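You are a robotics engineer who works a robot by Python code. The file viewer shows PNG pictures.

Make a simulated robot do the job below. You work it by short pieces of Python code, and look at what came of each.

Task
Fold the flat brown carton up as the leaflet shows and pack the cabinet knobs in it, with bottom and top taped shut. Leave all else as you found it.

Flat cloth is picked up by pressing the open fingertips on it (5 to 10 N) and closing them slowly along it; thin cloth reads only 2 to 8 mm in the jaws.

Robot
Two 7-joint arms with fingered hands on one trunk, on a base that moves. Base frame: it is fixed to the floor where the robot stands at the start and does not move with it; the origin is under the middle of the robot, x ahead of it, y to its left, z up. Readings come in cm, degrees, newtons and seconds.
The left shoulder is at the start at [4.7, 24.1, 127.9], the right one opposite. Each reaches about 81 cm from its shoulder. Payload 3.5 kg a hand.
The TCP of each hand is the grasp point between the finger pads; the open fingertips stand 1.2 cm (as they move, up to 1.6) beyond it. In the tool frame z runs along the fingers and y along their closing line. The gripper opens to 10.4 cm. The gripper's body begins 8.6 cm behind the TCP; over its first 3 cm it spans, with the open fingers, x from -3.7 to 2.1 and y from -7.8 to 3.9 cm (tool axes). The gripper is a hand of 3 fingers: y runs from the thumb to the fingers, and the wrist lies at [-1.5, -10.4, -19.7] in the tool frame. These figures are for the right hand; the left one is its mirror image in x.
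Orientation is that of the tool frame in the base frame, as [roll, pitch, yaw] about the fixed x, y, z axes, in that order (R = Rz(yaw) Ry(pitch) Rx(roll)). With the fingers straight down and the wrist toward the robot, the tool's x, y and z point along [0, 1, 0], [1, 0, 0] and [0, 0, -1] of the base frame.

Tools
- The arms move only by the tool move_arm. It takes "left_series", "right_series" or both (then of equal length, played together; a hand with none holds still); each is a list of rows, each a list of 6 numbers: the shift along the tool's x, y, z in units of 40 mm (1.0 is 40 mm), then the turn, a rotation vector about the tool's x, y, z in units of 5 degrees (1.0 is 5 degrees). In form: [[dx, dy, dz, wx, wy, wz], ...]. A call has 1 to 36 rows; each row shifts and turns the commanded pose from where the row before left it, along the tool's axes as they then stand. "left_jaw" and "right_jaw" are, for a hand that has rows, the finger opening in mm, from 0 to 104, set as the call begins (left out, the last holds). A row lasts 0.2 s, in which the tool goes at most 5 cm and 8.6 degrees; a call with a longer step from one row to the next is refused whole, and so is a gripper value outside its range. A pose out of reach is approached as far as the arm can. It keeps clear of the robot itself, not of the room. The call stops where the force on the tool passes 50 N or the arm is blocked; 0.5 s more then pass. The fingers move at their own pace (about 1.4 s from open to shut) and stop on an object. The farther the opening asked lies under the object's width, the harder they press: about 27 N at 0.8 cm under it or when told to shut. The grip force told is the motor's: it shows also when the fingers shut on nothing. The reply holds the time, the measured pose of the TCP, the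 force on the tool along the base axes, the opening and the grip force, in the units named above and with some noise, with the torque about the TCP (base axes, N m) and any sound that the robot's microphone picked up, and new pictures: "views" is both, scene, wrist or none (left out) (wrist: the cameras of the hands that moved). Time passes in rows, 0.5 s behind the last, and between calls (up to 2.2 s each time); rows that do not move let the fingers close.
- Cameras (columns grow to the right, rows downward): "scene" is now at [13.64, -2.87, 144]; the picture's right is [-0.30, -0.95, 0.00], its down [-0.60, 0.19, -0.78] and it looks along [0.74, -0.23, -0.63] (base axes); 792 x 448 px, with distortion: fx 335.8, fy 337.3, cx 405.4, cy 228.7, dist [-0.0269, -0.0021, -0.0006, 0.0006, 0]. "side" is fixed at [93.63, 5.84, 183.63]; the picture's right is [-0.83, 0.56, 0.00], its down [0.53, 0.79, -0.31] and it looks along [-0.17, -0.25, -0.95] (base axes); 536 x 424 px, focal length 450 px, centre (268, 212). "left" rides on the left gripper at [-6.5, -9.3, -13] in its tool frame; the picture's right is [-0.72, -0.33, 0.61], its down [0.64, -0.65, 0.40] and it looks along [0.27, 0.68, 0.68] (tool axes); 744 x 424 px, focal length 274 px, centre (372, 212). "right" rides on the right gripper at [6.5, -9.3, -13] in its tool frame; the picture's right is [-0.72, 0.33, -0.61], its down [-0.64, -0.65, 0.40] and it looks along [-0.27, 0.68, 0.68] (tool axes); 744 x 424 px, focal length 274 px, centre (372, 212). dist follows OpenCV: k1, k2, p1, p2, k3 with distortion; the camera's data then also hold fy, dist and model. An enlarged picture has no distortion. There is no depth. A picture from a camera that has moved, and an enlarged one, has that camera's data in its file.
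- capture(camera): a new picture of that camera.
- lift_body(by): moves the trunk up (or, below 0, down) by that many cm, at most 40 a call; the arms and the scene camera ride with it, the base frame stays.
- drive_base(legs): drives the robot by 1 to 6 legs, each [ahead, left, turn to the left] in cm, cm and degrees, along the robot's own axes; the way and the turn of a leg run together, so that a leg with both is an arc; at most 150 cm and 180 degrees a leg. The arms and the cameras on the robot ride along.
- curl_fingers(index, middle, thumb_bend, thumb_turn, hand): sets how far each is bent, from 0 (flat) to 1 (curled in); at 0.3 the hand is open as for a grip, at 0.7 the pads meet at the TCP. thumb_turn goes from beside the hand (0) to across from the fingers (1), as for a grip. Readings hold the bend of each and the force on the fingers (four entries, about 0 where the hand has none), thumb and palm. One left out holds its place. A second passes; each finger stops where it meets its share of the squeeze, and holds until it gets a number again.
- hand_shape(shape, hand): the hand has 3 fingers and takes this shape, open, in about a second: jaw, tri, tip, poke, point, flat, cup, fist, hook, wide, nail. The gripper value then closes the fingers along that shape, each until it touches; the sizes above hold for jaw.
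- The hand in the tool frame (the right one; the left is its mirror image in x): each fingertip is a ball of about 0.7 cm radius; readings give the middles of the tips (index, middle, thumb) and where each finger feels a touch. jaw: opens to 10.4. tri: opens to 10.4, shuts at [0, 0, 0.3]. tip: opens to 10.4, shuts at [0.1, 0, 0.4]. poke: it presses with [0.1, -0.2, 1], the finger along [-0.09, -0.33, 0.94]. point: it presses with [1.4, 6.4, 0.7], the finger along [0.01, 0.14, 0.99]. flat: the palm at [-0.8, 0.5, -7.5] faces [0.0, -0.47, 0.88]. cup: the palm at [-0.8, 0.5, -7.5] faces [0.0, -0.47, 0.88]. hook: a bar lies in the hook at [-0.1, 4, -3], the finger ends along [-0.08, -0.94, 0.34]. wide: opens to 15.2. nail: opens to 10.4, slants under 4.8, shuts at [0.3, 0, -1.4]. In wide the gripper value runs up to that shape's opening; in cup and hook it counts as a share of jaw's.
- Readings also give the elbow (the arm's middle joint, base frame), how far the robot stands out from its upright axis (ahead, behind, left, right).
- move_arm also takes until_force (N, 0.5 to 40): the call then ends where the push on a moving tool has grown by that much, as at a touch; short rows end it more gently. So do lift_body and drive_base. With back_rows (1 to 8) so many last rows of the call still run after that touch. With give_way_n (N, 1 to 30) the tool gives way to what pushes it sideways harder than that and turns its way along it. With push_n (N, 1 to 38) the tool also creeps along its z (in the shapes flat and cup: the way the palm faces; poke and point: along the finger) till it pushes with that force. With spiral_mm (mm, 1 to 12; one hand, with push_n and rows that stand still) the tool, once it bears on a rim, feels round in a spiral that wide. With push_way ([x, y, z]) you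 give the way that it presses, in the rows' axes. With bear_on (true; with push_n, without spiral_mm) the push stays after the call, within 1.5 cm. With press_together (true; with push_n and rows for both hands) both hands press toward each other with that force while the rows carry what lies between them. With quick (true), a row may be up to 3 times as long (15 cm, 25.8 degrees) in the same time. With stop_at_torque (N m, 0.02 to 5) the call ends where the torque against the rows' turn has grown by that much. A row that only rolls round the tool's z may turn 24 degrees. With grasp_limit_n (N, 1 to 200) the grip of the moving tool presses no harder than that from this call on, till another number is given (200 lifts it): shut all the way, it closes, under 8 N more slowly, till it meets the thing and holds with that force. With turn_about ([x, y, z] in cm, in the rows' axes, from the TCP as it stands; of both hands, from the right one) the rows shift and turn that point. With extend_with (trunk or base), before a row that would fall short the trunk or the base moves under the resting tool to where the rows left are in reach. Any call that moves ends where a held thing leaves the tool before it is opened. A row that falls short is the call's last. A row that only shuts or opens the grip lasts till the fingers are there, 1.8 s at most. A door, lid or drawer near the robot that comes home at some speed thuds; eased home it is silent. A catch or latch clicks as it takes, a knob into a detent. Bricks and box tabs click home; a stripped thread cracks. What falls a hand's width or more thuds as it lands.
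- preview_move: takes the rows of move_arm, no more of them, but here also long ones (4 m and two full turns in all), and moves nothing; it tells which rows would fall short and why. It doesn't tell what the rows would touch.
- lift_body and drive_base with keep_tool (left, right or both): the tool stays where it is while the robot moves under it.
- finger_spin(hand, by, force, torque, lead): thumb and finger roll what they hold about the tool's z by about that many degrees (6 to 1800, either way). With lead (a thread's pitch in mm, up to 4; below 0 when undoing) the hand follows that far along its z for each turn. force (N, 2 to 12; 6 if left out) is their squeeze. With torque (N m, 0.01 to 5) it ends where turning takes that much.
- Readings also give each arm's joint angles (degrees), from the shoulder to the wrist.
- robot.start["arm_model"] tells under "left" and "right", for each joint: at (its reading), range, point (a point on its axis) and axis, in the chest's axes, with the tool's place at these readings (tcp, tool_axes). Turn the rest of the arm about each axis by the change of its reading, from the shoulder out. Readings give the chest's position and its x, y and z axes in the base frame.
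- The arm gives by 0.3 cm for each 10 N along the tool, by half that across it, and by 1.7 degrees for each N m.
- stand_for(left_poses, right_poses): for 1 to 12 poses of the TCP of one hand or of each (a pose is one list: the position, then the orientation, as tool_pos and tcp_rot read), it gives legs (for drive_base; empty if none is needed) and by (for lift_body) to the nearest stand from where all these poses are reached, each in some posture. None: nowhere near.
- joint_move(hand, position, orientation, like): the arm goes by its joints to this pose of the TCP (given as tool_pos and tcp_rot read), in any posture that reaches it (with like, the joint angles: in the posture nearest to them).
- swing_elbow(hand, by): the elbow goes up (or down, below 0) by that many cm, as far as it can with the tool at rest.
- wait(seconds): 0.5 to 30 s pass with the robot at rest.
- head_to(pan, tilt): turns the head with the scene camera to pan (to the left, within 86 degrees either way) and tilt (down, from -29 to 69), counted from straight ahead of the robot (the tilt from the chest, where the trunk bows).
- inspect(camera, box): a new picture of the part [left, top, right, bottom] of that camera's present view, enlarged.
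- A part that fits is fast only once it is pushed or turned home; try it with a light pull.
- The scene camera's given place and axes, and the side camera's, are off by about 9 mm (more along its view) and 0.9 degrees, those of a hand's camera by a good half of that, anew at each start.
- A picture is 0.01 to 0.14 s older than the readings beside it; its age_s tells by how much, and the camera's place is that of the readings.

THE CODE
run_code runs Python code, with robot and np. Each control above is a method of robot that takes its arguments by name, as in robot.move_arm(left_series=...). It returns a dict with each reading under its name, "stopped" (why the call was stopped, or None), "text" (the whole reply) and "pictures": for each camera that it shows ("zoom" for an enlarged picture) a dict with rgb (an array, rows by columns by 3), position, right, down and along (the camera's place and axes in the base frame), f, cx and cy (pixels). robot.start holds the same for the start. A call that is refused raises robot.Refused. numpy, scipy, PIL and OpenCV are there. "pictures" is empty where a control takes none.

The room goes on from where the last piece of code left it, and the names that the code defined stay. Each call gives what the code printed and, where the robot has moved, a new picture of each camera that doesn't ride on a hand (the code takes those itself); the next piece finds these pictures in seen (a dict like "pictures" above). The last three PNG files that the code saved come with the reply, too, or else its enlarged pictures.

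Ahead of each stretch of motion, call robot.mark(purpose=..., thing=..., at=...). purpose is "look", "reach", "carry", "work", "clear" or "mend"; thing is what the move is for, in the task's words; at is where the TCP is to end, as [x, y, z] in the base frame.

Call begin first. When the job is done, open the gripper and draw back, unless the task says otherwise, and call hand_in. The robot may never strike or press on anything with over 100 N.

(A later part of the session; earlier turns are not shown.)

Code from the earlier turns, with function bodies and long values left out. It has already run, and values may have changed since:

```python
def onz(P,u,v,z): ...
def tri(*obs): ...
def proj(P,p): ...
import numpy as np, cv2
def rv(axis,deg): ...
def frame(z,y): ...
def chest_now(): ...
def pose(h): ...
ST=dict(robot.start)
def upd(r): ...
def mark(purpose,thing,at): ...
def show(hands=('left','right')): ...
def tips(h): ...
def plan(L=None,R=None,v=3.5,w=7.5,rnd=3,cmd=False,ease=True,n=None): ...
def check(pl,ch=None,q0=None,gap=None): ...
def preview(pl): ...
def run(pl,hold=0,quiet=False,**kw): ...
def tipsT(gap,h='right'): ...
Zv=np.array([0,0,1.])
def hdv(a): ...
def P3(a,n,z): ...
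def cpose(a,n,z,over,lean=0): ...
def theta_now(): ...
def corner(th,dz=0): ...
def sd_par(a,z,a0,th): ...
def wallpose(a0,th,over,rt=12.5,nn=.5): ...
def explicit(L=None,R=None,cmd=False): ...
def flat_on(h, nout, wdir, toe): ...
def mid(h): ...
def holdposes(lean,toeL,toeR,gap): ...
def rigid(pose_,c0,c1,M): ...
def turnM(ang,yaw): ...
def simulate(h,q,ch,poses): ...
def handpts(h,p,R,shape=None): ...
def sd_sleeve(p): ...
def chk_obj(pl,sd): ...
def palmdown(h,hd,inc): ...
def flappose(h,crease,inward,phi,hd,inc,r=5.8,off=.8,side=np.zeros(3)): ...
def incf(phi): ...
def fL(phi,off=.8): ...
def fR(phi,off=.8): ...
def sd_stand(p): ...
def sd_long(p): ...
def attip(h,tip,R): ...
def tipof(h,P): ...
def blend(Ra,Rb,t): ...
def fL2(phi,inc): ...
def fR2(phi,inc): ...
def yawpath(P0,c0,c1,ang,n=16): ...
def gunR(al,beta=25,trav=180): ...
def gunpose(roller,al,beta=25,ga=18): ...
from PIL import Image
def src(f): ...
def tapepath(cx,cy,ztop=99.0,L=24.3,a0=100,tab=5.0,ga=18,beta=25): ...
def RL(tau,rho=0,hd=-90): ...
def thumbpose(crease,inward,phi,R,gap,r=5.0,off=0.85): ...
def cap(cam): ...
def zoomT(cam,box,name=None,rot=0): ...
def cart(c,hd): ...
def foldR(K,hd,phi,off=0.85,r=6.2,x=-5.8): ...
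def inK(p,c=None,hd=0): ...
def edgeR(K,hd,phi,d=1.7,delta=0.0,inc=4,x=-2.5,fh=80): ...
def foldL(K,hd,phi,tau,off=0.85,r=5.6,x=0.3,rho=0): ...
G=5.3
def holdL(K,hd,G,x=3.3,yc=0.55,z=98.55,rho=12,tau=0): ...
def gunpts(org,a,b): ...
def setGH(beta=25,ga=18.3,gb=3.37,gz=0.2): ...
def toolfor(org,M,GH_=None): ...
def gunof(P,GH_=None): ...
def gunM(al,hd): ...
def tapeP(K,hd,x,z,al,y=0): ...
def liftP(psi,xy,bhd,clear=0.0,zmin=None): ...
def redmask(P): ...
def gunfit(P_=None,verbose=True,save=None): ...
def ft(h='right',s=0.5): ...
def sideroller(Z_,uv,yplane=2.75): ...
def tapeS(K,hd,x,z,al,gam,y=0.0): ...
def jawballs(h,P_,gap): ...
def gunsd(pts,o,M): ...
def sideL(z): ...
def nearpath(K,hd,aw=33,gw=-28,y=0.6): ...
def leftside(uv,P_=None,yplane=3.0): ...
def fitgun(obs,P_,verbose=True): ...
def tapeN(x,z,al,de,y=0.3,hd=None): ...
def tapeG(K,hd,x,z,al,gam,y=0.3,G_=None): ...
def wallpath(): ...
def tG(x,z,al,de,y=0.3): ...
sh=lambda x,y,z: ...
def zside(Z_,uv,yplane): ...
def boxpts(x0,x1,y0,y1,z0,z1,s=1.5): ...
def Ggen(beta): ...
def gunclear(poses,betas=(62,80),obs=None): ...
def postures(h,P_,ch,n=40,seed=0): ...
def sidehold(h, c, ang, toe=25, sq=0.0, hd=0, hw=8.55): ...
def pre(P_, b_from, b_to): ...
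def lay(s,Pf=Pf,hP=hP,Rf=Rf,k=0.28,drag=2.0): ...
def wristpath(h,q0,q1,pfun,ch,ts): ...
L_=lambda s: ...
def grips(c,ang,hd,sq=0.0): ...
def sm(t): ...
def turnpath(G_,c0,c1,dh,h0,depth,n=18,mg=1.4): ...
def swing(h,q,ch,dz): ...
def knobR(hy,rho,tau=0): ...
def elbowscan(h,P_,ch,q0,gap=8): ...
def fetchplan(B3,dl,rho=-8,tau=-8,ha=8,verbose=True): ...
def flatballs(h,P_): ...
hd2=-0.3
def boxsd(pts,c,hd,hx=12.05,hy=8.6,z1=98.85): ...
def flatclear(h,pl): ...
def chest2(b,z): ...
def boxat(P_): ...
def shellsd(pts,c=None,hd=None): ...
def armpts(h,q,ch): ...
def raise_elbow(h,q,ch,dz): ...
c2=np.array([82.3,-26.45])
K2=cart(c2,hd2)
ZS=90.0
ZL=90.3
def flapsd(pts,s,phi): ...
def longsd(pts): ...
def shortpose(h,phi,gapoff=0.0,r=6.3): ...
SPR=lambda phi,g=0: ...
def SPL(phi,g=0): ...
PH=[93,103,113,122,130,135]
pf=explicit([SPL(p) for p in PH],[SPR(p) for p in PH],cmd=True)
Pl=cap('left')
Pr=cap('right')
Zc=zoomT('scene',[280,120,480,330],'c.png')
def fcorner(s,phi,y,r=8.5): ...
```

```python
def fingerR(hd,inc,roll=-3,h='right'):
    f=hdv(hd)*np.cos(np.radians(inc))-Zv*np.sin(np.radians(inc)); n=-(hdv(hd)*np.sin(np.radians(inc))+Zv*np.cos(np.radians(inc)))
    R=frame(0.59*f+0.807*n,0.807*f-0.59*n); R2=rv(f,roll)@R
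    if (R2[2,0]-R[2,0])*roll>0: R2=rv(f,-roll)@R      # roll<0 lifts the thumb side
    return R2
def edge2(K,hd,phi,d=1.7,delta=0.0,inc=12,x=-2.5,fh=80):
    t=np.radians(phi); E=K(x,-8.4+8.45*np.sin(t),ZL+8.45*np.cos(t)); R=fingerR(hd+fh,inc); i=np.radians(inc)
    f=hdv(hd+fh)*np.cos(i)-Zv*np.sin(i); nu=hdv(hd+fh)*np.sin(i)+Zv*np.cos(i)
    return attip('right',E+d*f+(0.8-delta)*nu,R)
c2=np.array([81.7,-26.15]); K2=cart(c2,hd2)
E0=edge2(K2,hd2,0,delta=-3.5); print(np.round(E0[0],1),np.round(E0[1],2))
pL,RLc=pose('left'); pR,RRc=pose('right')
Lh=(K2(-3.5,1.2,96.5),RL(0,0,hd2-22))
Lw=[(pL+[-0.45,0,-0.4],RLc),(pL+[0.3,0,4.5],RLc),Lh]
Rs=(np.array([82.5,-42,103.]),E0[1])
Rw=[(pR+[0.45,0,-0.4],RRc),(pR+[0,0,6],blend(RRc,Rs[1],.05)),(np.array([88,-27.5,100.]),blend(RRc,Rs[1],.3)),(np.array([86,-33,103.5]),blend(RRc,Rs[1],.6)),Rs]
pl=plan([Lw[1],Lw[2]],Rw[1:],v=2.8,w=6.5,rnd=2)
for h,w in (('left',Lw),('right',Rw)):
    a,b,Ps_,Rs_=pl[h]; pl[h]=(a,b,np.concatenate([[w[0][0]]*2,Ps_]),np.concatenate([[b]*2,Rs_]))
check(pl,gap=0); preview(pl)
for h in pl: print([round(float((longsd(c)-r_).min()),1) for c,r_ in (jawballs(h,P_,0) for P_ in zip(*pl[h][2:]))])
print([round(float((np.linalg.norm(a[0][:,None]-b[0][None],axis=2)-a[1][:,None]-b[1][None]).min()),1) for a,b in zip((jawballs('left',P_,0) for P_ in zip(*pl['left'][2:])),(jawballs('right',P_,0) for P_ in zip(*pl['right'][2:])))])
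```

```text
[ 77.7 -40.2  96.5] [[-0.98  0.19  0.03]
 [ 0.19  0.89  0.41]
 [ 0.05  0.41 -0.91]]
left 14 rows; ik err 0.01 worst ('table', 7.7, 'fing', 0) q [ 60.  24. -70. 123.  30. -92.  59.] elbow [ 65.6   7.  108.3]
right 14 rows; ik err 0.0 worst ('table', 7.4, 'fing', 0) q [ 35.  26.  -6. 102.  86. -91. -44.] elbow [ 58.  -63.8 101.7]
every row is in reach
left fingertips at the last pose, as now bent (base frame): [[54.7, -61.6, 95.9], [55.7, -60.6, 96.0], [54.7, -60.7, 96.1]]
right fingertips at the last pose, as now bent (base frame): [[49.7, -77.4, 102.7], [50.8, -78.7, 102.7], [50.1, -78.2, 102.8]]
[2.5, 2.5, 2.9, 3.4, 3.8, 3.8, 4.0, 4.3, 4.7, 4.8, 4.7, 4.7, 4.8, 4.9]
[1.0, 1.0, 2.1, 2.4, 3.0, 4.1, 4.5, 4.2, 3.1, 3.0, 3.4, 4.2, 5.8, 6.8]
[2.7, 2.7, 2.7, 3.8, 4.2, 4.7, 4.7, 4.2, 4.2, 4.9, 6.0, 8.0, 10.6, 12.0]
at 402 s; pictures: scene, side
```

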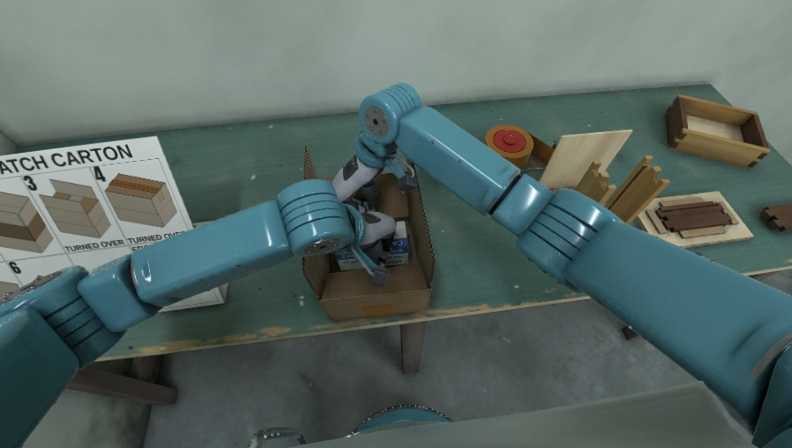

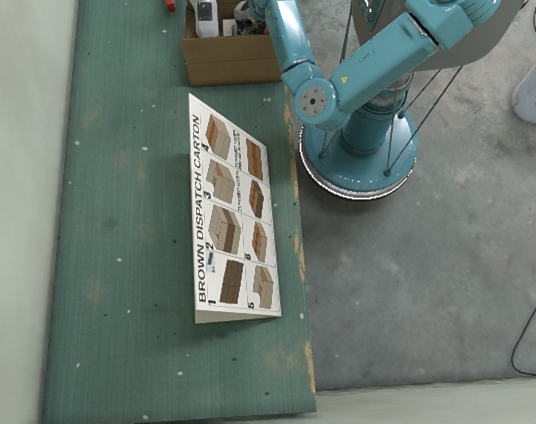

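```python
Rs=(np.array([80,-43,100.]),E0[1])
Rw=[(pR+[0.45,0,-0.4],RRc),(pR+[0,0,6],blend(RRc,Rs[1],.05)),(np.array([88,-27.5,100.]),blend(RRc,Rs[1],.3)),(np.array([85,-34.5,103.5]),blend(RRc,Rs[1],.6)),Rs]
pl=plan([Lw[1],Lw[2]],Rw[1:],v=2.8,w=6.5,rnd=2)
for h,w in (('left',Lw),('right',Rw)):
    a,b,Ps_,Rs_=pl[h]; pl[h]=(a,b,np.concatenate([[w[0][0]]*2,Ps_]),np.concatenate([[b]*2,Rs_]))
print([round(float((longsd(c)-r_).min()),1) for c,r_ in (jawballs('right',P_,0) for P_ in zip(*pl['right'][2:]))])
mark('reach','right long top flap',E0[0])
r=run(pl)
upd(robot.hand_shape(shape='flat',hand='right'))
Pl=cap('left'); Pr=cap('right'); Image.fromarray(Pl['rgb']).save('a.png'); Zd=zoomT('side',[160,0,310,110],'b.png'); Zc=zoomT('scene',[280,120,480,330],'c.png')
```

```text
[1.0, 1.0, 2.1, 2.4, 3.0, 4.0, 4.5, 4.2, 2.8, 2.6, 3.0, 3.0, 4.0, 5.7, 6.7]
t 405.9 stopped: None base [ 36.7 -27.3   0.1] chest z 124.44
left p [ 78.3  -24.96  96.36] z [-0.  0. -1.] y [ 0.92 -0.38 -0.  ] F [ 0.9  1.2 -0.3] M [0.05 0.02 0.02] gap 0.0 grip 15.2
   q [ 59.  24. -70. 123.  30. -92.  59.] elbow [ 65.5   7.2 108. ] ff [0.1, 0.1, 0.1, 0.1, 0.0, 0.1] ('leaf', 16.3, 'upper')
right p [ 80.33 -43.    99.82] z [ 0.04  0.41 -0.91] y [0.2  0.89 0.41] F [-0.2  0.3  0.5] M [ 0.02 -0.02  0.01] gap 0.02 grip 27.1
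   q [ 28.  36. -12. 106.  93. -80. -47.] elbow [ 54.5 -68.3 102.4] ff [0.1, 0.0, 0.0, 0.0, 0.0, 0.0] ('rack', 8.5, 'fore')
  > left joints allow a turn about the tool's z of: [220.0, -100.0]
  > right joints allow a turn about the tool's z of: [110.0, -150.0]
at 407 s; pictures: scene, side, a.png, b.png, c.png
```

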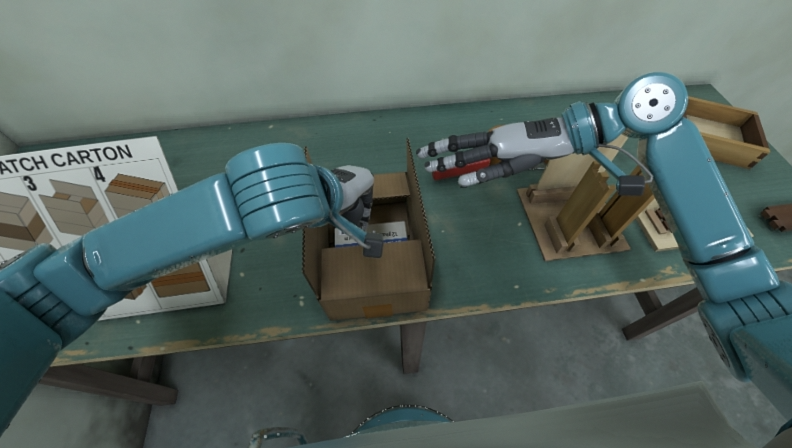

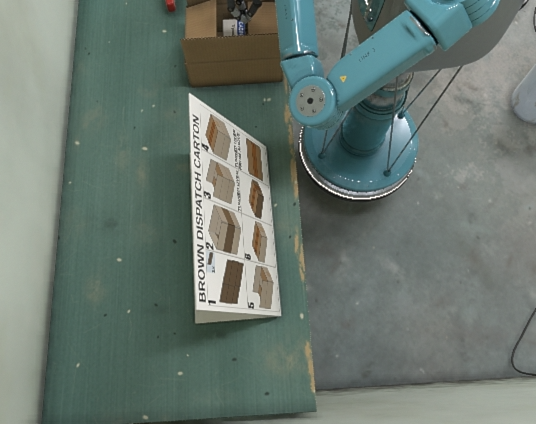

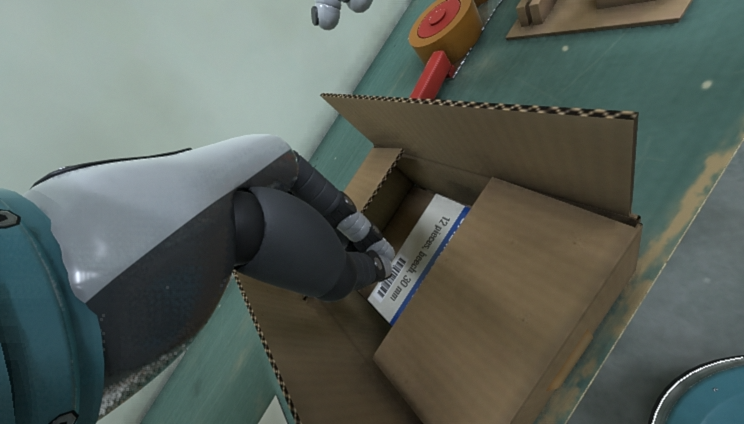

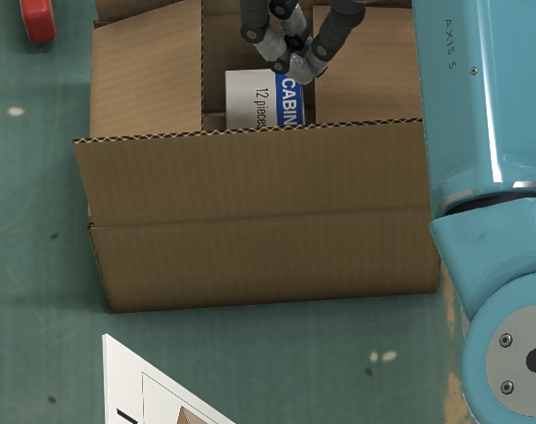

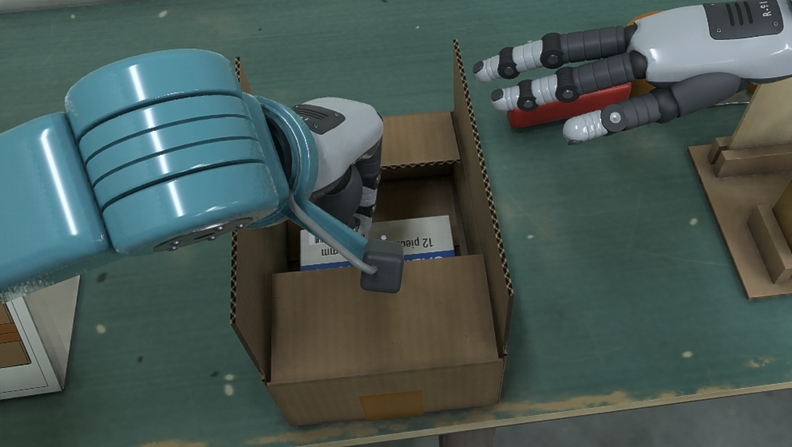

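```python
for n,o in dict(Rfar=((Pl,321,94),(Zc,456,39)),Rnear=((Pl,638,112),(Zc,513,291)),Rcrease=((Pl,640,217),(Zc,505,356)),nearR=((Pl,493,178),(Zc,483,255)),nearL=((Pl,374,357),(Zc,273,274)),farR=((Pl,403,149),(Zc,459,161)),Lfar=((Zd,73,141),(Zc,237,57))).items():
    p,e=tri(*o); print(n,inK(p,c2,hd2),e)
print('side',inK(onz(Zd,88,226,90.3),c2,hd2),inK(onz(Zd,112,313,80.1),c2,hd2),inK(onz(Zd,439,292,80.1),c2,hd2),inK(onz(Zd,420,119,98.7),c2,hd2))
print('left cam',inK(onz(Pl,321,94,98.7),c2,hd2),inK(onz(Pl,638,112,98.7),c2,hd2),inK(onz(Pl,640,217,90.3),c2,hd2))
print(ST['right_fingertips'])
```

```text
Rfar [11.2, -8.0, 99.0] [0.04, 0.04]
Rnear [-11.7, -8.5, 99.2] [0.03, 0.03]
Rcrease [-12.2, -8.6, 90.4] [0.14, 0.14]
nearR [-4.1, -8.1, 91.1] [0.07, 0.07]
nearL [-2.9, 8.2, 89.7] [0.03, 0.03]
farR [3.0, -7.2, 93.8] [0.03, 0.03]
Lfar [11.7, 9.1, 98.8] [0.13, 0.13]
side [12.3, 9.0, 90.3] [12.4, 9.1, 80.1] [-11.9, 8.6, 80.1] [-10.1, 8.5, 98.7]
left cam [11.8, -8.2, 98.7] [-11.6, -8.8, 98.7] [-12.1, -8.7, 90.3]
[[1.26, 8.9, -1.71], [-1.06, 10.32, -1.67], [4.35, 5.46, -4.66]]
at 407 s; pictures: none, as the robot has not moved
```

```python
c2=np.array([81.75,-25.95]); hd2=0.85; K2=cart(c2,hd2); Kd=lambda x,y,z: K2(x,y,z-8.4)
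Rh_=RL(0,0,hd2-10)
pl=plan([(K2(-0.3,3.6,96.0),Rh_),(K2(0,3.9,94.5),Rh_),(K2(0,3.9,91.15),Rh_)],[edge2(K2,hd2,0,delta=-2.5),edge2(K2,hd2,0,delta=-0.5)],v=1.0,w=4,rnd=1,n=11)
check(pl,gap=10.4)
print([round(float((longsd(c)-r_).min()),1) for c,r_ in (jawballs('left',P_,10.4) for P_ in zip(*pl['left'][2:]))], np.round(pl['left'][2][:,2],1))
for phi,inc in ((0,12),(45,16),(90,22)):
    a=jawballs('left',(K2(0,3.9,91.15),Rh_),10.4); b=flatballs('right',edge2(K2,hd2,phi,delta=0.7,inc=inc)); D=np.linalg.norm(a[0][:,None]-b[0][None],axis=2)-a[1][:,None]-b[1][None]; print(phi,round(D.min(),1),np.unravel_index(D.argmin(),D.shape))
mark('work','short top flaps (hold level)',K2(0,3.9,91.15))
r=run(pl,left_jaw=104)
for h in ('left','right'): print(h,[inK(t,c2,hd2) for t in tips(h)])
Image.fromarray(cap('right')['rgb']).save('a.png'); Zc=zoomT('scene',[280,120,480,330],'c.png')
```

```text
left 11 rows; ik err 0.0 worst ('table', 12.9, 'fing', 10) q [ 54.  25. -71. 115.  21. -89.  66.] elbow [ 63.8   7.6 106.1]
right 11 rows; ik err 0.01 worst ('rack', 3.1, 'wrist', 10) q [ 20.  33. -14. 106.  89. -75. -54.] elbow [ 51.5 -66.9 100.1]
[3.3, 3.1, 2.8, 2.6, 2.4, 2.1, 1.7, 1.6, 1.6, 1.6, 1.4] [96.3 96.2 96.2 96.1 95.8 95.1 94.2 93.3 92.5 91.6 91.2]
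0 7.6 (np.int64(4), np.int64(1))
45 4.0 (np.int64(4), np.int64(1))
90 2.7 (np.int64(10), np.int64(0))
t 409.5 stopped: None base [ 36.7 -27.3   0.1] chest z 124.47
left p [ 81.56 -22.    91.21] z [-0. -0. -1.] y [ 0.99 -0.16 -0.  ] F [-0.4  0.1  2.3] M [0.02 0.01 0.  ] gap 9.92 grip 0.0
   q [ 54.  26. -71. 115.  21. -89.  66.] elbow [ 64.1   7.4 106.1] ff [0.0, 1.4, 0.0, 0.1, 1.4, 0.1] ('table', 12.9, 'fing')
right p [ 77.86 -40.82  93.69] z [ 0.02  0.41 -0.91] y [0.18 0.9  0.41] F [-0.1  1.3  0.5] M [0.03 0.02 0.01] gap 0.02 grip 0.1
   q [ 20.  33. -14. 106.  89. -75. -54.] elbow [ 51.4 -67.1 100.6] ff [0.0, 0.0, 0.0, 0.0, 0.0, 0.1] ('rack', 3.3, 'wrist')
  > left joints allow a turn about the tool's z of: [220.0, -40.0]
  > right joints allow a turn about the tool's z of: [120.0, -150.0]
  > left_touch: [-, [0.89, 6.22, 1.02], [-0.05, -5.89, 0.76]]
left [[5.6, 2.4, 90.8], [5.8, 4.0, 90.9], [-6.0, 4.9, 91.0]]
right [[-3.5, -7.2, 99.5], [-1.0, -6.3, 99.7], [-7.1, -11.0, 100.4]]
at 409 s; pictures: scene, side, a.png, c.png
```

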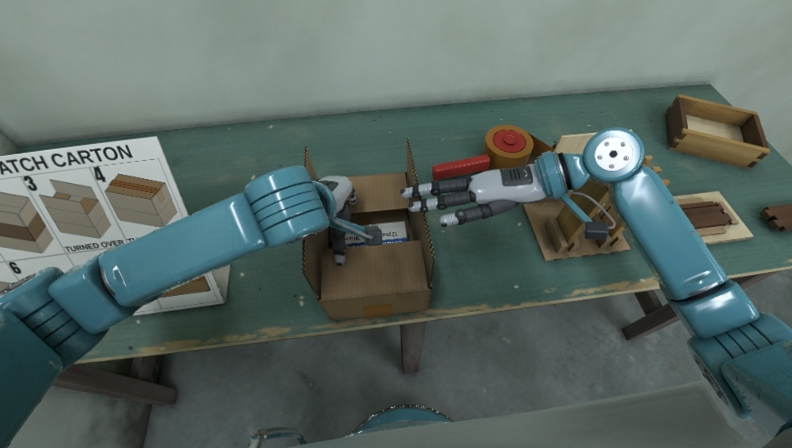

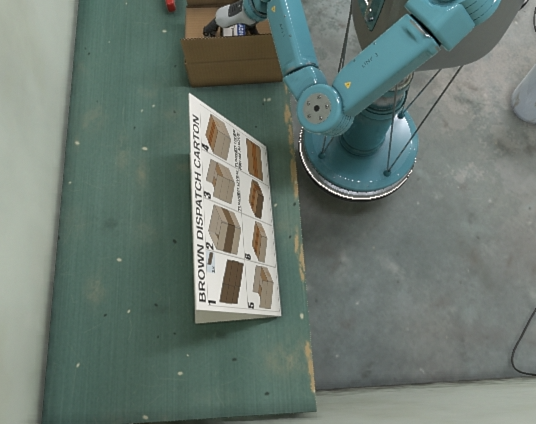

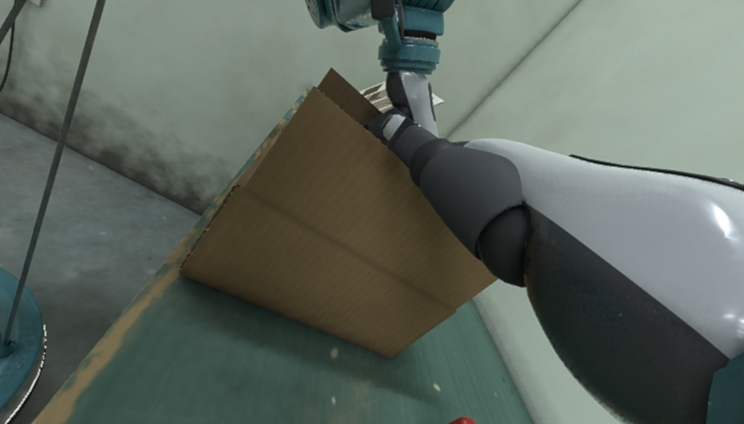

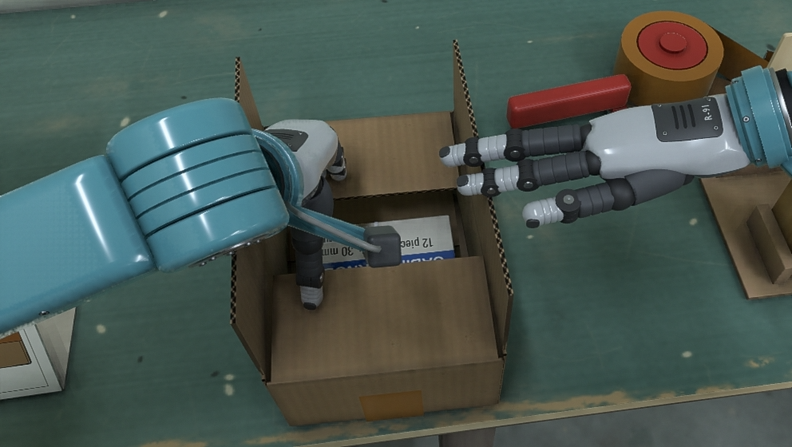

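```python
mark('work','right long top flap (fold down)',edge2(K2,hd2,90,delta=0.6,inc=22)[0])
r=run(explicit(None,[edge2(K2,hd2,0,delta=d) for d in (0.0,0.5,0.9,0.9)]))
print([inK(t,c2,hd2) for t in tips('right')])
```

```text
t 410.8 stopped: None base [ 36.7 -27.3   0.1] chest z 124.47
right p [ 77.83 -40.76  92.38] z [ 0.02  0.43 -0.9 ] y [0.18 0.89 0.43] F [0.5 1.5 3.4] M [ 0.22 -0.08  0.02] gap 0.02 grip 0.0
   q [ 19.  33. -14. 104.  90. -74. -57.] elbow [ 51.  -67.2  99.4] ff [3.1, 1.4, 0.0, 0.1, 0.0, 0.1] ('rack', 1.7, 'wrist')
  > right joints allow a turn about the tool's z of: [130.0, -150.0]
  > left_touch: [-, [1.05, 6.26, 1.19], [-0.03, -5.89, 0.73]]
  > right_touch: [[1.1, 8.47, -3.13], [-1.07, 9.01, -2.97], -]
[[-3.5, -7.0, 98.8], [-1.1, -6.4, 98.8], [-7.1, -11.1, 99.2]]
at 411 s; pictures: scene, side
```

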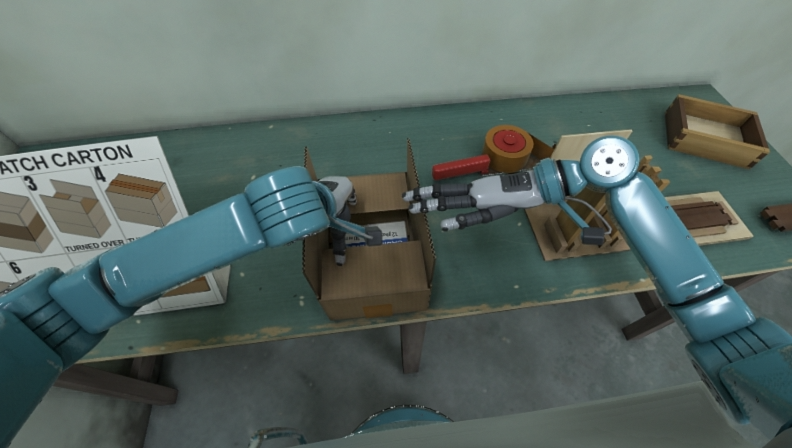

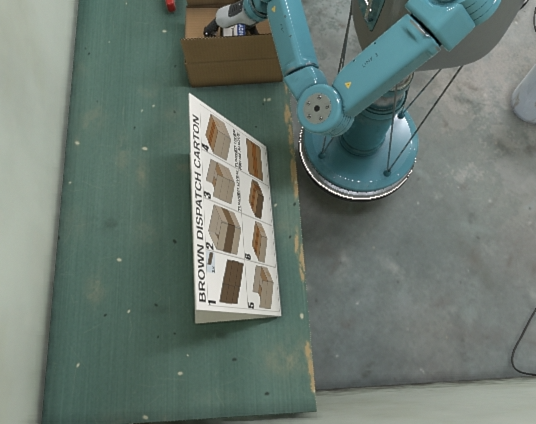

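```python
EP=lambda phi: edge2(K2,hd2,phi,delta=np.interp(phi,[0,15,45,70,90],[1.8,2.0,1.9,1.4,0.9]),inc=np.interp(phi,[0,30,90],[14.5,15.5,21]))
r=run(explicit(None,[edge2(K2,hd2,0,delta=1.4,inc=13.5)]+[EP(p) for p in (0,3,9,16,24,31,36)],cmd=True))
print([inK(t,c2,hd2) for t in tips('right')]); show(('left',))
Image.fromarray(cap('right')['rgb']).save('a.png'); Zc=zoomT('scene',[280,120,480,330],'c.png')
```

```text
t 412.9 stopped: None base [ 36.8 -27.3   0.1] chest z 124.45
right p [ 77.84 -36.01  91.19] z [ 0.02  0.38 -0.92] y [0.17 0.91 0.38] F [ 0.5  6.  18.5] M [ 0.72 -0.24  0.02] gap 0.02 grip 0.1
   q [ 21.  28. -21. 106.  81. -71. -52.] elbow [ 52.1 -64.6  99. ] ff [7.2, 11.6, 0.0, 0.0, 0.0, 0.1] ('rack', 4.8, 'wrist')
  > right joints allow a turn about the tool's z of: [100.0, -160.0]
  > left_touch: [-, [1.03, 6.19, 1.2], [0.08, -5.64, 0.93]]
  > right_touch: [[1.16, 8.23, -3.34], [-1.11, 8.51, -3.28], -]
[[-3.4, -1.9, 97.2], [-1.1, -1.3, 97.1], [-7.1, -6.0, 97.8]]
t 412.9 stopped: None base [ 36.8 -27.3   0.1] chest z 124.45
left p [ 81.45 -21.86  91.05] z [-0.  0. -1.] y [ 0.99 -0.16 -0.  ] F [0.4 0.3 0.9] M [ 0.03 -0.05 -0.02] gap 9.54 grip 0.1
   q [ 54.  26. -71. 115.  21. -89.  66.] elbow [ 63.7   7.6 106. ] ff [0.0, 0.8, 0.0, 0.1, 0.4, 0.0] ('table', 12.8, 'fing')
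  > right joints allow a turn about the tool's z of: [100.0, -160.0]
  > left_touch: [-, [1.03, 6.19, 1.2], [0.08, -5.64, 0.93]]
  > right_touch: [[1.16, 8.23, -3.34], [-1.11, 8.51, -3.28], -]
at 413 s; pictures: scene, side, a.png, c.png
```

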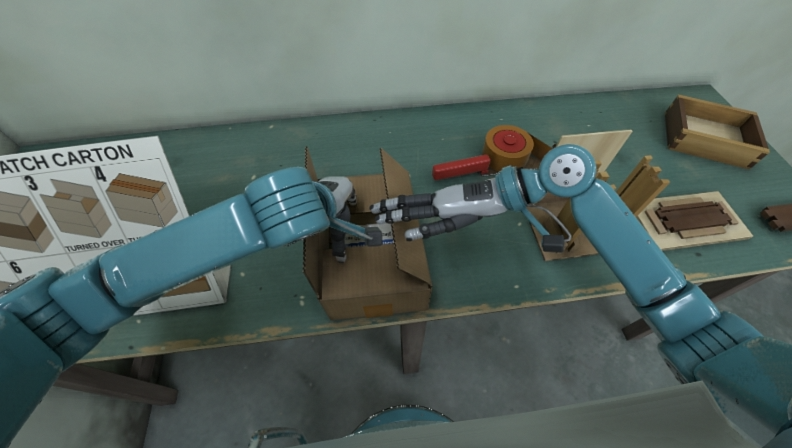

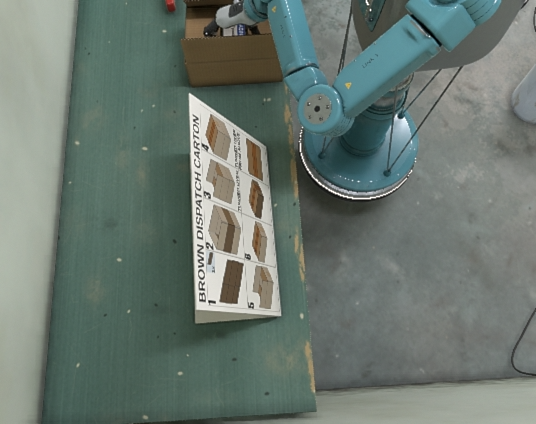

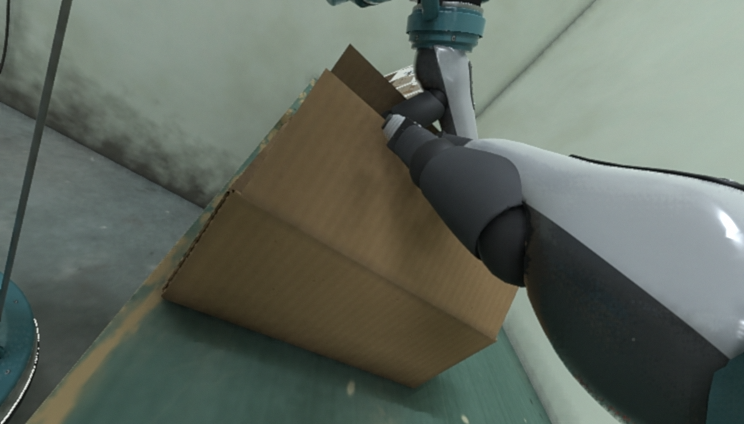

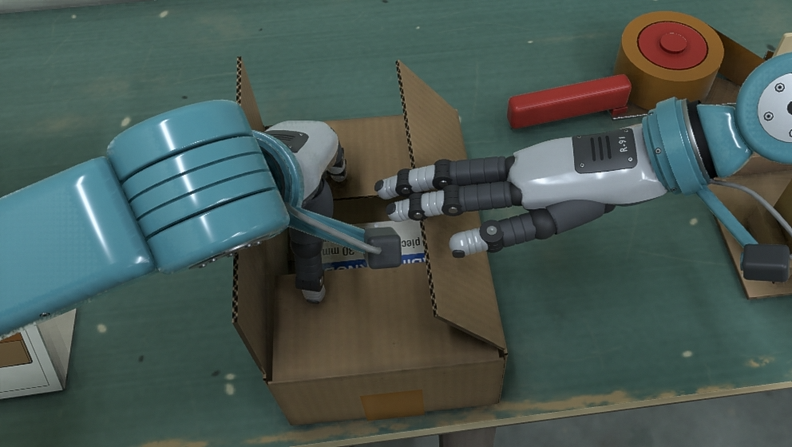

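```python
EP=lambda phi: edge2(K2,hd2,phi,delta=np.interp(phi,[36,48,70,90],[1.7,1.2,0.8,0.95]),d=np.interp(phi,[36,90],[1.7,1.3]),inc=np.interp(phi,[0,30,90],[14.5,15.5,21]))
r=run(explicit(None,[EP(p) for p in (41,49,58,67,76,83,88,90)],cmd=True))
print([inK(t,c2,hd2) for t in tips('right')]); show(('left',))
Pl=cap('left'); Image.fromarray(Pl['rgb']).save('a.png'); Zd=zoomT('side',[160,0,310,110],'b.png'); Zc=zoomT('scene',[280,120,480,330],'c.png')
```

```text
t 415.7 stopped: None base [ 36.7 -27.3   0.1] chest z 124.56
right p [ 77.5  -33.44  85.33] z [-0.    0.28 -0.96] y [0.18 0.94 0.28] F [0.5 2.5 7.1] M [ 0.36 -0.18  0.05] gap 9.6 grip 0.1
   q [ 22.  24. -29. 100.  72. -68. -51.] elbow [ 52.8 -62.1  98.2] ff [0.5, 7.3, 0.1, 0.0, 0.0, 0.1] ('rack', 7.0, 'wrist')
  > right joints allow a turn about the tool's z of: [80.0, -160.0]
  > left_touch: [-, [0.95, 6.24, 1.24], -]
  > right_touch: [[1.21, 9.31, -1.74], [-1.12, 8.34, -2.89], -]
[[-3.7, 1.0, 90.3], [-1.3, 1.8, 90.0], [-7.2, -2.8, 91.5]]
t 415.7 stopped: None base [ 36.7 -27.3   0.1] chest z 124.56
left p [ 81.57 -21.84  91.17] z [-0.  0. -1.] y [ 0.99 -0.16 -0.  ] F [ 0.6 -0.5  1.3] M [ 0.01 -0.05 -0.05] gap 9.95 grip 0.1
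   q [ 54.  26. -71. 115.  21. -89.  66.] elbow [ 63.7   7.7 106.2] ff [0.0, 0.7, 0.0, 0.0, 0.0, 0.1] ('table', 13.0, 'fing')
  > right joints allow a turn about the tool's z of: [80.0, -160.0]
  > left_touch: [-, [0.95, 6.24, 1.24], -]
  > right_touch: [[1.21, 9.31, -1.74], [-1.12, 8.34, -2.89], -]
at 416 s; pictures: scene, side, a.png, b.png, c.png
```

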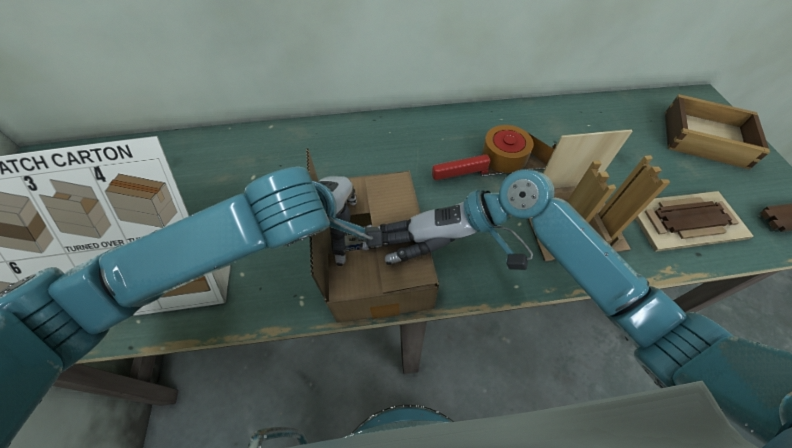

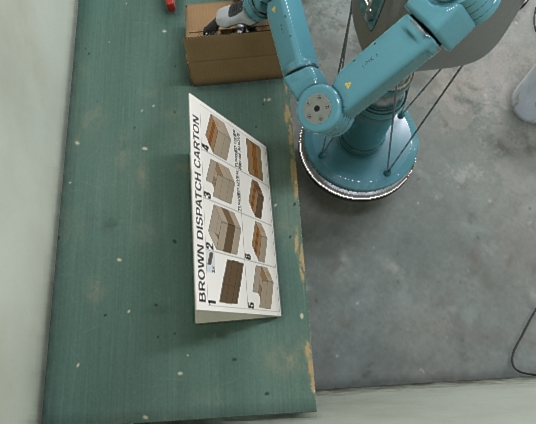

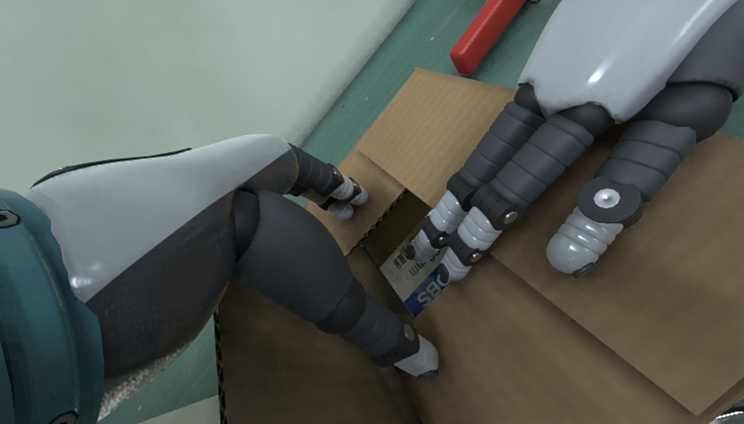

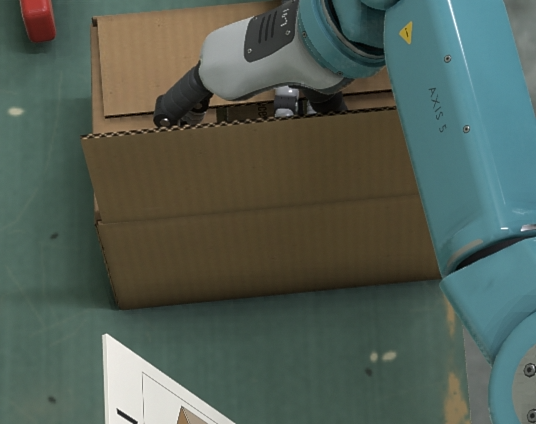

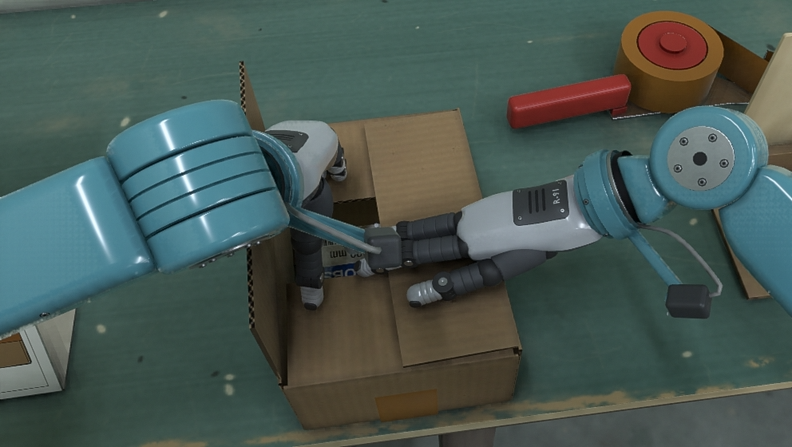

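```python
A=np.array([onz(Zc,u,v,90.3) for u,v in ((282,386),(521,350),(461,109))]); Bq=[onz(Zd,97,222,90.3),onz(Zd,118,309,80.1),onz(Zd,440,278,80.1),onz(Zd,93,17,90.3)]
print([inK(p,c2,hd2) for p in A],[inK(p,c2,hd2) for p in Bq])
print('edge',inK(tri((Zc,365,121),(Pl,355,149))[0],c2,hd2),inK(tri((Zc,404,366),(Pl,699,417))[0],c2,hd2),inK(tri((Zc,365,121),(Zd,104,117))[0],c2,hd2),'Lflap top',inK(tri((Zc,241,62),(Zd,81,135))[0],c2,hd2),inK(onz(Zc,250,328,98.7),c2,hd2))
print(G)
```

```text
[[-12.4, 7.4, 90.3], [-12.2, -9.7, 90.3], [11.4, -9.0, 90.3]] [[11.9, 8.3, 90.3], [12.0, 8.4, 80.1], [-12.0, 7.5, 80.1], [11.8, -9.0, 90.3]]
edge [11.7, -0.2, 89.8] [-12.2, -1.2, 90.3] [11.2, -0.3, 90.3] Lflap top [11.3, 8.4, 98.8] [-11.9, 7.7, 98.7]
5.3
at 416 s; pictures: none, as the robot has not moved
```

```python
c2=np.array([81.5,-26.73]); hd2=2.85; K2=cart(c2,hd2); Kd=lambda x,y,z: K2(x,y,z-8.4)
G=4.6
FL=lambda phi,off=0.85: foldL(Kd,hd2,phi,np.interp(phi,[0,64],[18,-23]),off=off,r=5.8,x=3.8)
F0=FL(0,1.5); Fh=(F0[0]+[0,0,5.0],F0[1]); pL,RLc=pose('left')
p1=plan([(pL+[0,0,5],RLc),(np.array([83,-21.5,101.]),blend(RLc,Fh[1],.4)),Fh],None,v=2.8,w=7.5,rnd=2)
PH=[0,6,14,23,32,41,50,57,62]
p2w=[(F0[0]+[0,0,z],F0[1]) for z in (4.2,3,1.8,0.7,0)]+[FL(p) for p in PH]
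pf=explicit(list(zip(*p1['left'][2:]))+p2w,None); check(pf,gap=8); preview(pf)
def lflapsd(pts,phi):
    t=np.radians(phi); inward=-hdv(hd2+90); cr=K2(0,8.4,ZL); e=inward*np.sin(t)+Zv*np.cos(t); no=-inward*np.cos(t)+Zv*np.sin(t); d=pts-cr
    return np.sqrt((d@no)**2+np.maximum(np.maximum(d@e-8.45,-d@e),0)**2+np.maximum(np.abs(d@hdv(hd2))-12,0)**2)-0.17
print([round(float((lflapsd(c,0)-r_).min()),1) for c,r_ in (jawballs('left',P_,10.2) for P_ in zip(*p1['left'][2:]))])
RB=flatballs('right',pose('right'))
for phi in (0,20,40,62):
    c,rr=jawballs('left',FL(phi),G); f=lflapsd(c,phi)-rr; print(phi,round(f.min(),1),int(f.argmin()),round(float((np.linalg.norm(c[:,None]-RB[0][None],axis=2)-rr[:,None]-RB[1][None]).min()),1),[inK(FL(phi)[0]+FL(phi)[1]@t,c2,hd2) for t in tipsT(G,'left')])
print(simulate('left',np.array(ST['left_joint angles'],float),chest_now(),list(zip(*pf['left'][2:]))))
```

```text
left 28 rows; ik err 0.01 worst ('leaf', 3.1, 'wrist', 18) q [ 78.  10. -81.  74.  79. -77. -26.] elbow [ 70.9  -0.1 115.8]
every row is in reach
left fingertips at the last pose, as now bent (base frame): [[57.4, -70.0, 90.3], [58.9, -70.8, 90.2], [63.0, -60.6, 94.8]]
[0.4, 0.9, 0.3, 0.0, -0.6, -0.5, 0.4, 0.9, 1.5, 2.0, 2.5, 2.9, 3.2, 3.3]
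0 -0.2 10 7.3 [[3.2, 3.4, 97.8], [4.9, 3.4, 97.7], [3.8, 9.3, 96.1]]
20 -0.3 10 5.7 [[3.2, 1.2, 96.4], [4.9, 1.2, 96.3], [3.8, 7.2, 96.0]]
40 -0.3 10 4.0 [[3.2, -0.6, 94.3], [4.9, -0.6, 94.2], [3.8, 5.3, 95.3]]
62 -0.3 10 3.0 [[3.2, -1.9, 91.4], [4.9, -1.8, 91.3], [3.8, 3.7, 93.8]]
(array([ 78.23,  10.46, -81.07,  73.57,  78.76, -76.7 , -26.48]), {'step': 14, 'margin': 21, 'err': 0.01, 'min6': 54, 'worst': ('leaf', 3.1, 'wrist')})
at 416 s; pictures: scene, side
```

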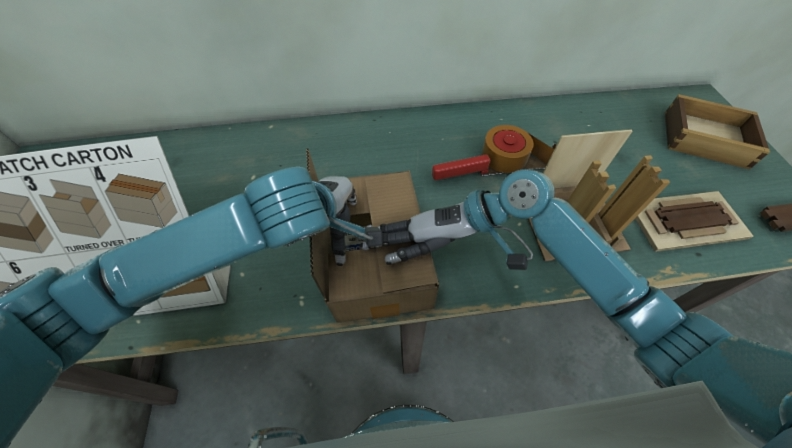

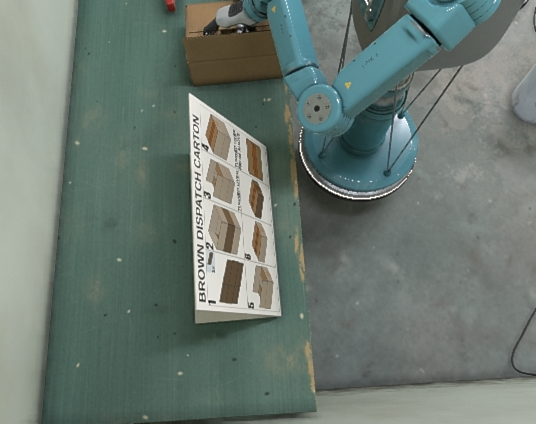

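```python
p1=plan([(pL+[0.1,-1.0,4.5],RLc),(np.array([82.3,-24.6,100.3]),blend(RLc,Fh[1],.12)),(np.array([83.8,-23.2,102.4]),blend(RLc,Fh[1],.55)),Fh],None,v=2.8,w=7.5,rnd=2)
cl=[round(float((lflapsd(c,0)-r_).min()),1) for c,r_ in (jawballs('left',P_,10.2) for P_ in zip(*p1['left'][2:]))]; print(cl)
pf=explicit(list(zip(*p1['left'][2:]))+p2w,None); check(pf,gap=8); preview(pf)
if min(cl)>0.3:
    mark('reach','left long top flap',F0[0])
    r=run(p1); show(('right',))
    Zd=zoomT('side',[160,0,310,110],'b.png'); Zc=zoomT('scene',[280,120,480,330],'c.png')
```

```text
[0.7, 1.8, 2.4, 3.0, 2.4, 1.8, 1.4, 1.3, 1.2, 1.3, 1.8, 2.4, 3.0, 3.3]
left 28 rows; ik err 0.01 worst ('leaf', 3.1, 'wrist', 18) q [ 77.  10. -79.  74.  77. -78. -27.] elbow [ 70.8  -0.2 115.3]
every row is in reach
left fingertips at the last pose, as now bent (base frame): [[57.4, -70.1, 90.3], [58.9, -70.8, 90.3], [63.0, -60.7, 94.8]]
t 418.9 stopped: None base [ 36.7 -27.3   0.1] chest z 124.34
left p [ 85.13 -19.74 102.14] z [ 0.01 -0.31 -0.95] y [ 0.04 -0.95  0.31] F [-0.7  0.3  0. ] M [0.   0.01 0.  ] gap 9.95 grip 0.0
   q [ 63.  37. -54.  93. 103. -65. -47.] elbow [ 64.6  13.2 112. ] ff [0.0, 0.1, 0.0, 0.0, 0.0, 0.1] ('leaf', 7.0, 'wrist')
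  > left joints allow a turn about the tool's z of: [140.0, -190.0]
  > right_touch: [[1.11, 7.9, -3.17], [-1.2, 8.55, -3.16], -]
t 418.9 stopped: None base [ 36.7 -27.3   0.1] chest z 124.34
right p [ 77.55 -33.69  85.26] z [-0.    0.28 -0.96] y [0.18 0.95 0.27] F [-0.5  0.4  4.8] M [ 0.26 -0.05  0.  ] gap 0.0 grip 0.0
   q [ 22.  24. -29. 100.  71. -69. -51.] elbow [ 52.7 -62.3  98.1] ff [2.2, 2.5, 0.1, 0.1, 0.0, 0.1] ('rack', 6.7, 'fore')
  > left joints allow a turn about the tool's z of: [140.0, -190.0]
  > right_touch: [[1.11, 7.9, -3.17], [-1.2, 8.55, -3.16], -]
at 419 s; pictures: scene, side, b.png, c.png
```

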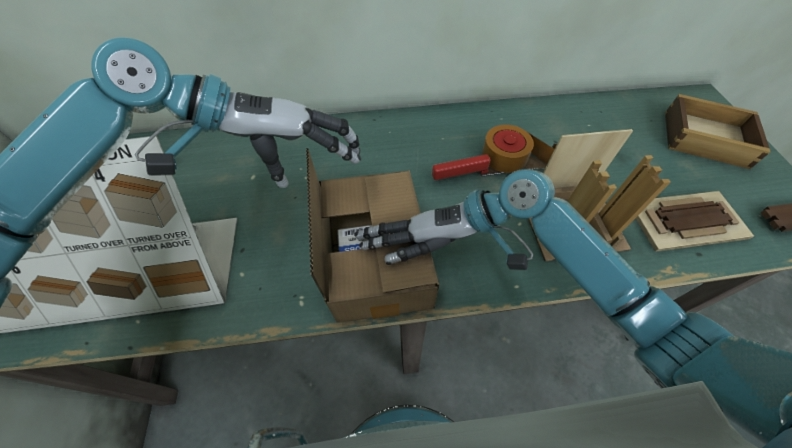

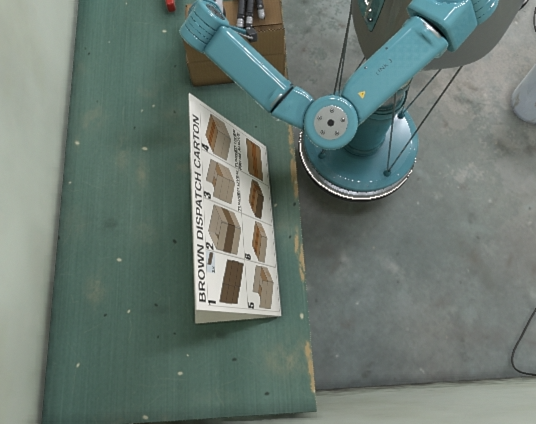

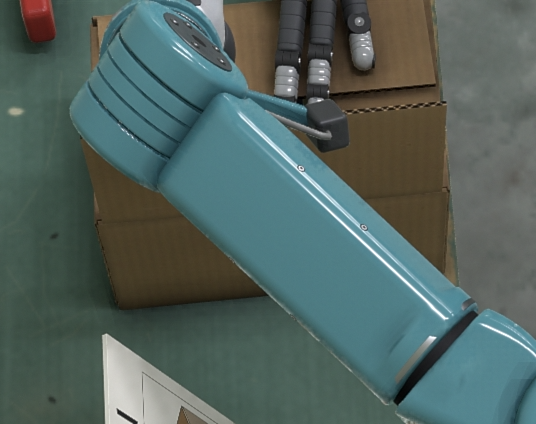

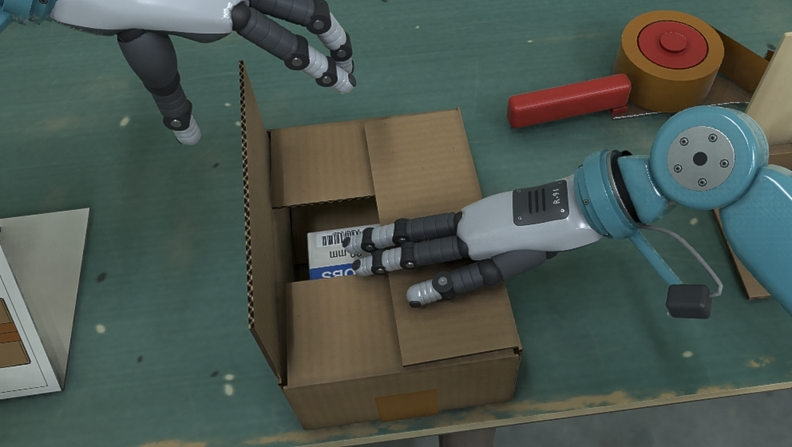

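```python
XL=2.8
FL=lambda phi,off=0.85: foldL(Kd,hd2,phi,np.interp(phi,[0,64],[18,-23]),off=off,r=6.0,x=XL)
F0=FL(0,1.5); pR,RRc=pose('right')
PH=[0,5,12,20,28,35]
Lw=[(F0[0]+[0.8*z/4.2,0,z],F0[1]) for z in (4.2,3,1.8,0.7,0)]+[FL(p) for p in PH]
Rw=[(pR+[0,0,-min(0.6,0.15*(i+1))],RRc) for i in range(len(Lw))]
mark('work','left long top flap (fold down)',FL(62)[0])
r=run(explicit(Lw,Rw),left_jaw=46)
print([inK(t,c2,hd2) for t in tips('left')])
Zc=zoomT('scene',[280,120,480,330],'c.png')
```

```text
t 421.7 stopped: None base [ 36.8 -27.3   0.1] chest z 124.5
left p [ 84.35 -23.68  96.06] z [-0.    0.08 -1.  ] y [ 0.06 -0.99 -0.08] F [2.5 4.4 2.8] M [ 0.09  0.02 -0.06] gap 4.69 grip 0.1
   q [ 71.  25. -69.  89.  83. -71. -30.] elbow [ 68.3   7.4 113.1] ff [0.0, 0.0, 0.0, 0.0, 5.5, 0.0] ('leaf', 11.6, 'fore')
right p [ 77.66 -33.7   84.7 ] z [-0.    0.28 -0.96] y [0.18 0.94 0.28] F [-0.  -2.6  7.2] M [ 0.49 -0.02 -0.02] gap 9.6 grip 0.1
   q [ 22.  24. -29.  98.  72. -68. -53.] elbow [ 52.5 -62.2  98. ] ff [0.8, 4.1, 0.0, 0.0, 1.6, 0.0] ('rack', 6.7, 'wrist')
  > left joints allow a turn about the tool's z of: [90.0, -200.0]
  > right joints allow a turn about the tool's z of: [80.0, -120.0]
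  > left_touch: [-, -, [0.11, -2.59, 0.29]]
  > right_touch: [[1.17, 9.31, -1.76], [-1.1, 6.99, -4.0], [4.25, 5.52, -4.16]]
[[2.5, -0.0, 95.3], [4.2, -0.0, 95.4], [3.1, 6.3, 96.1]]
at 422 s; pictures: scene, side, c.png
```

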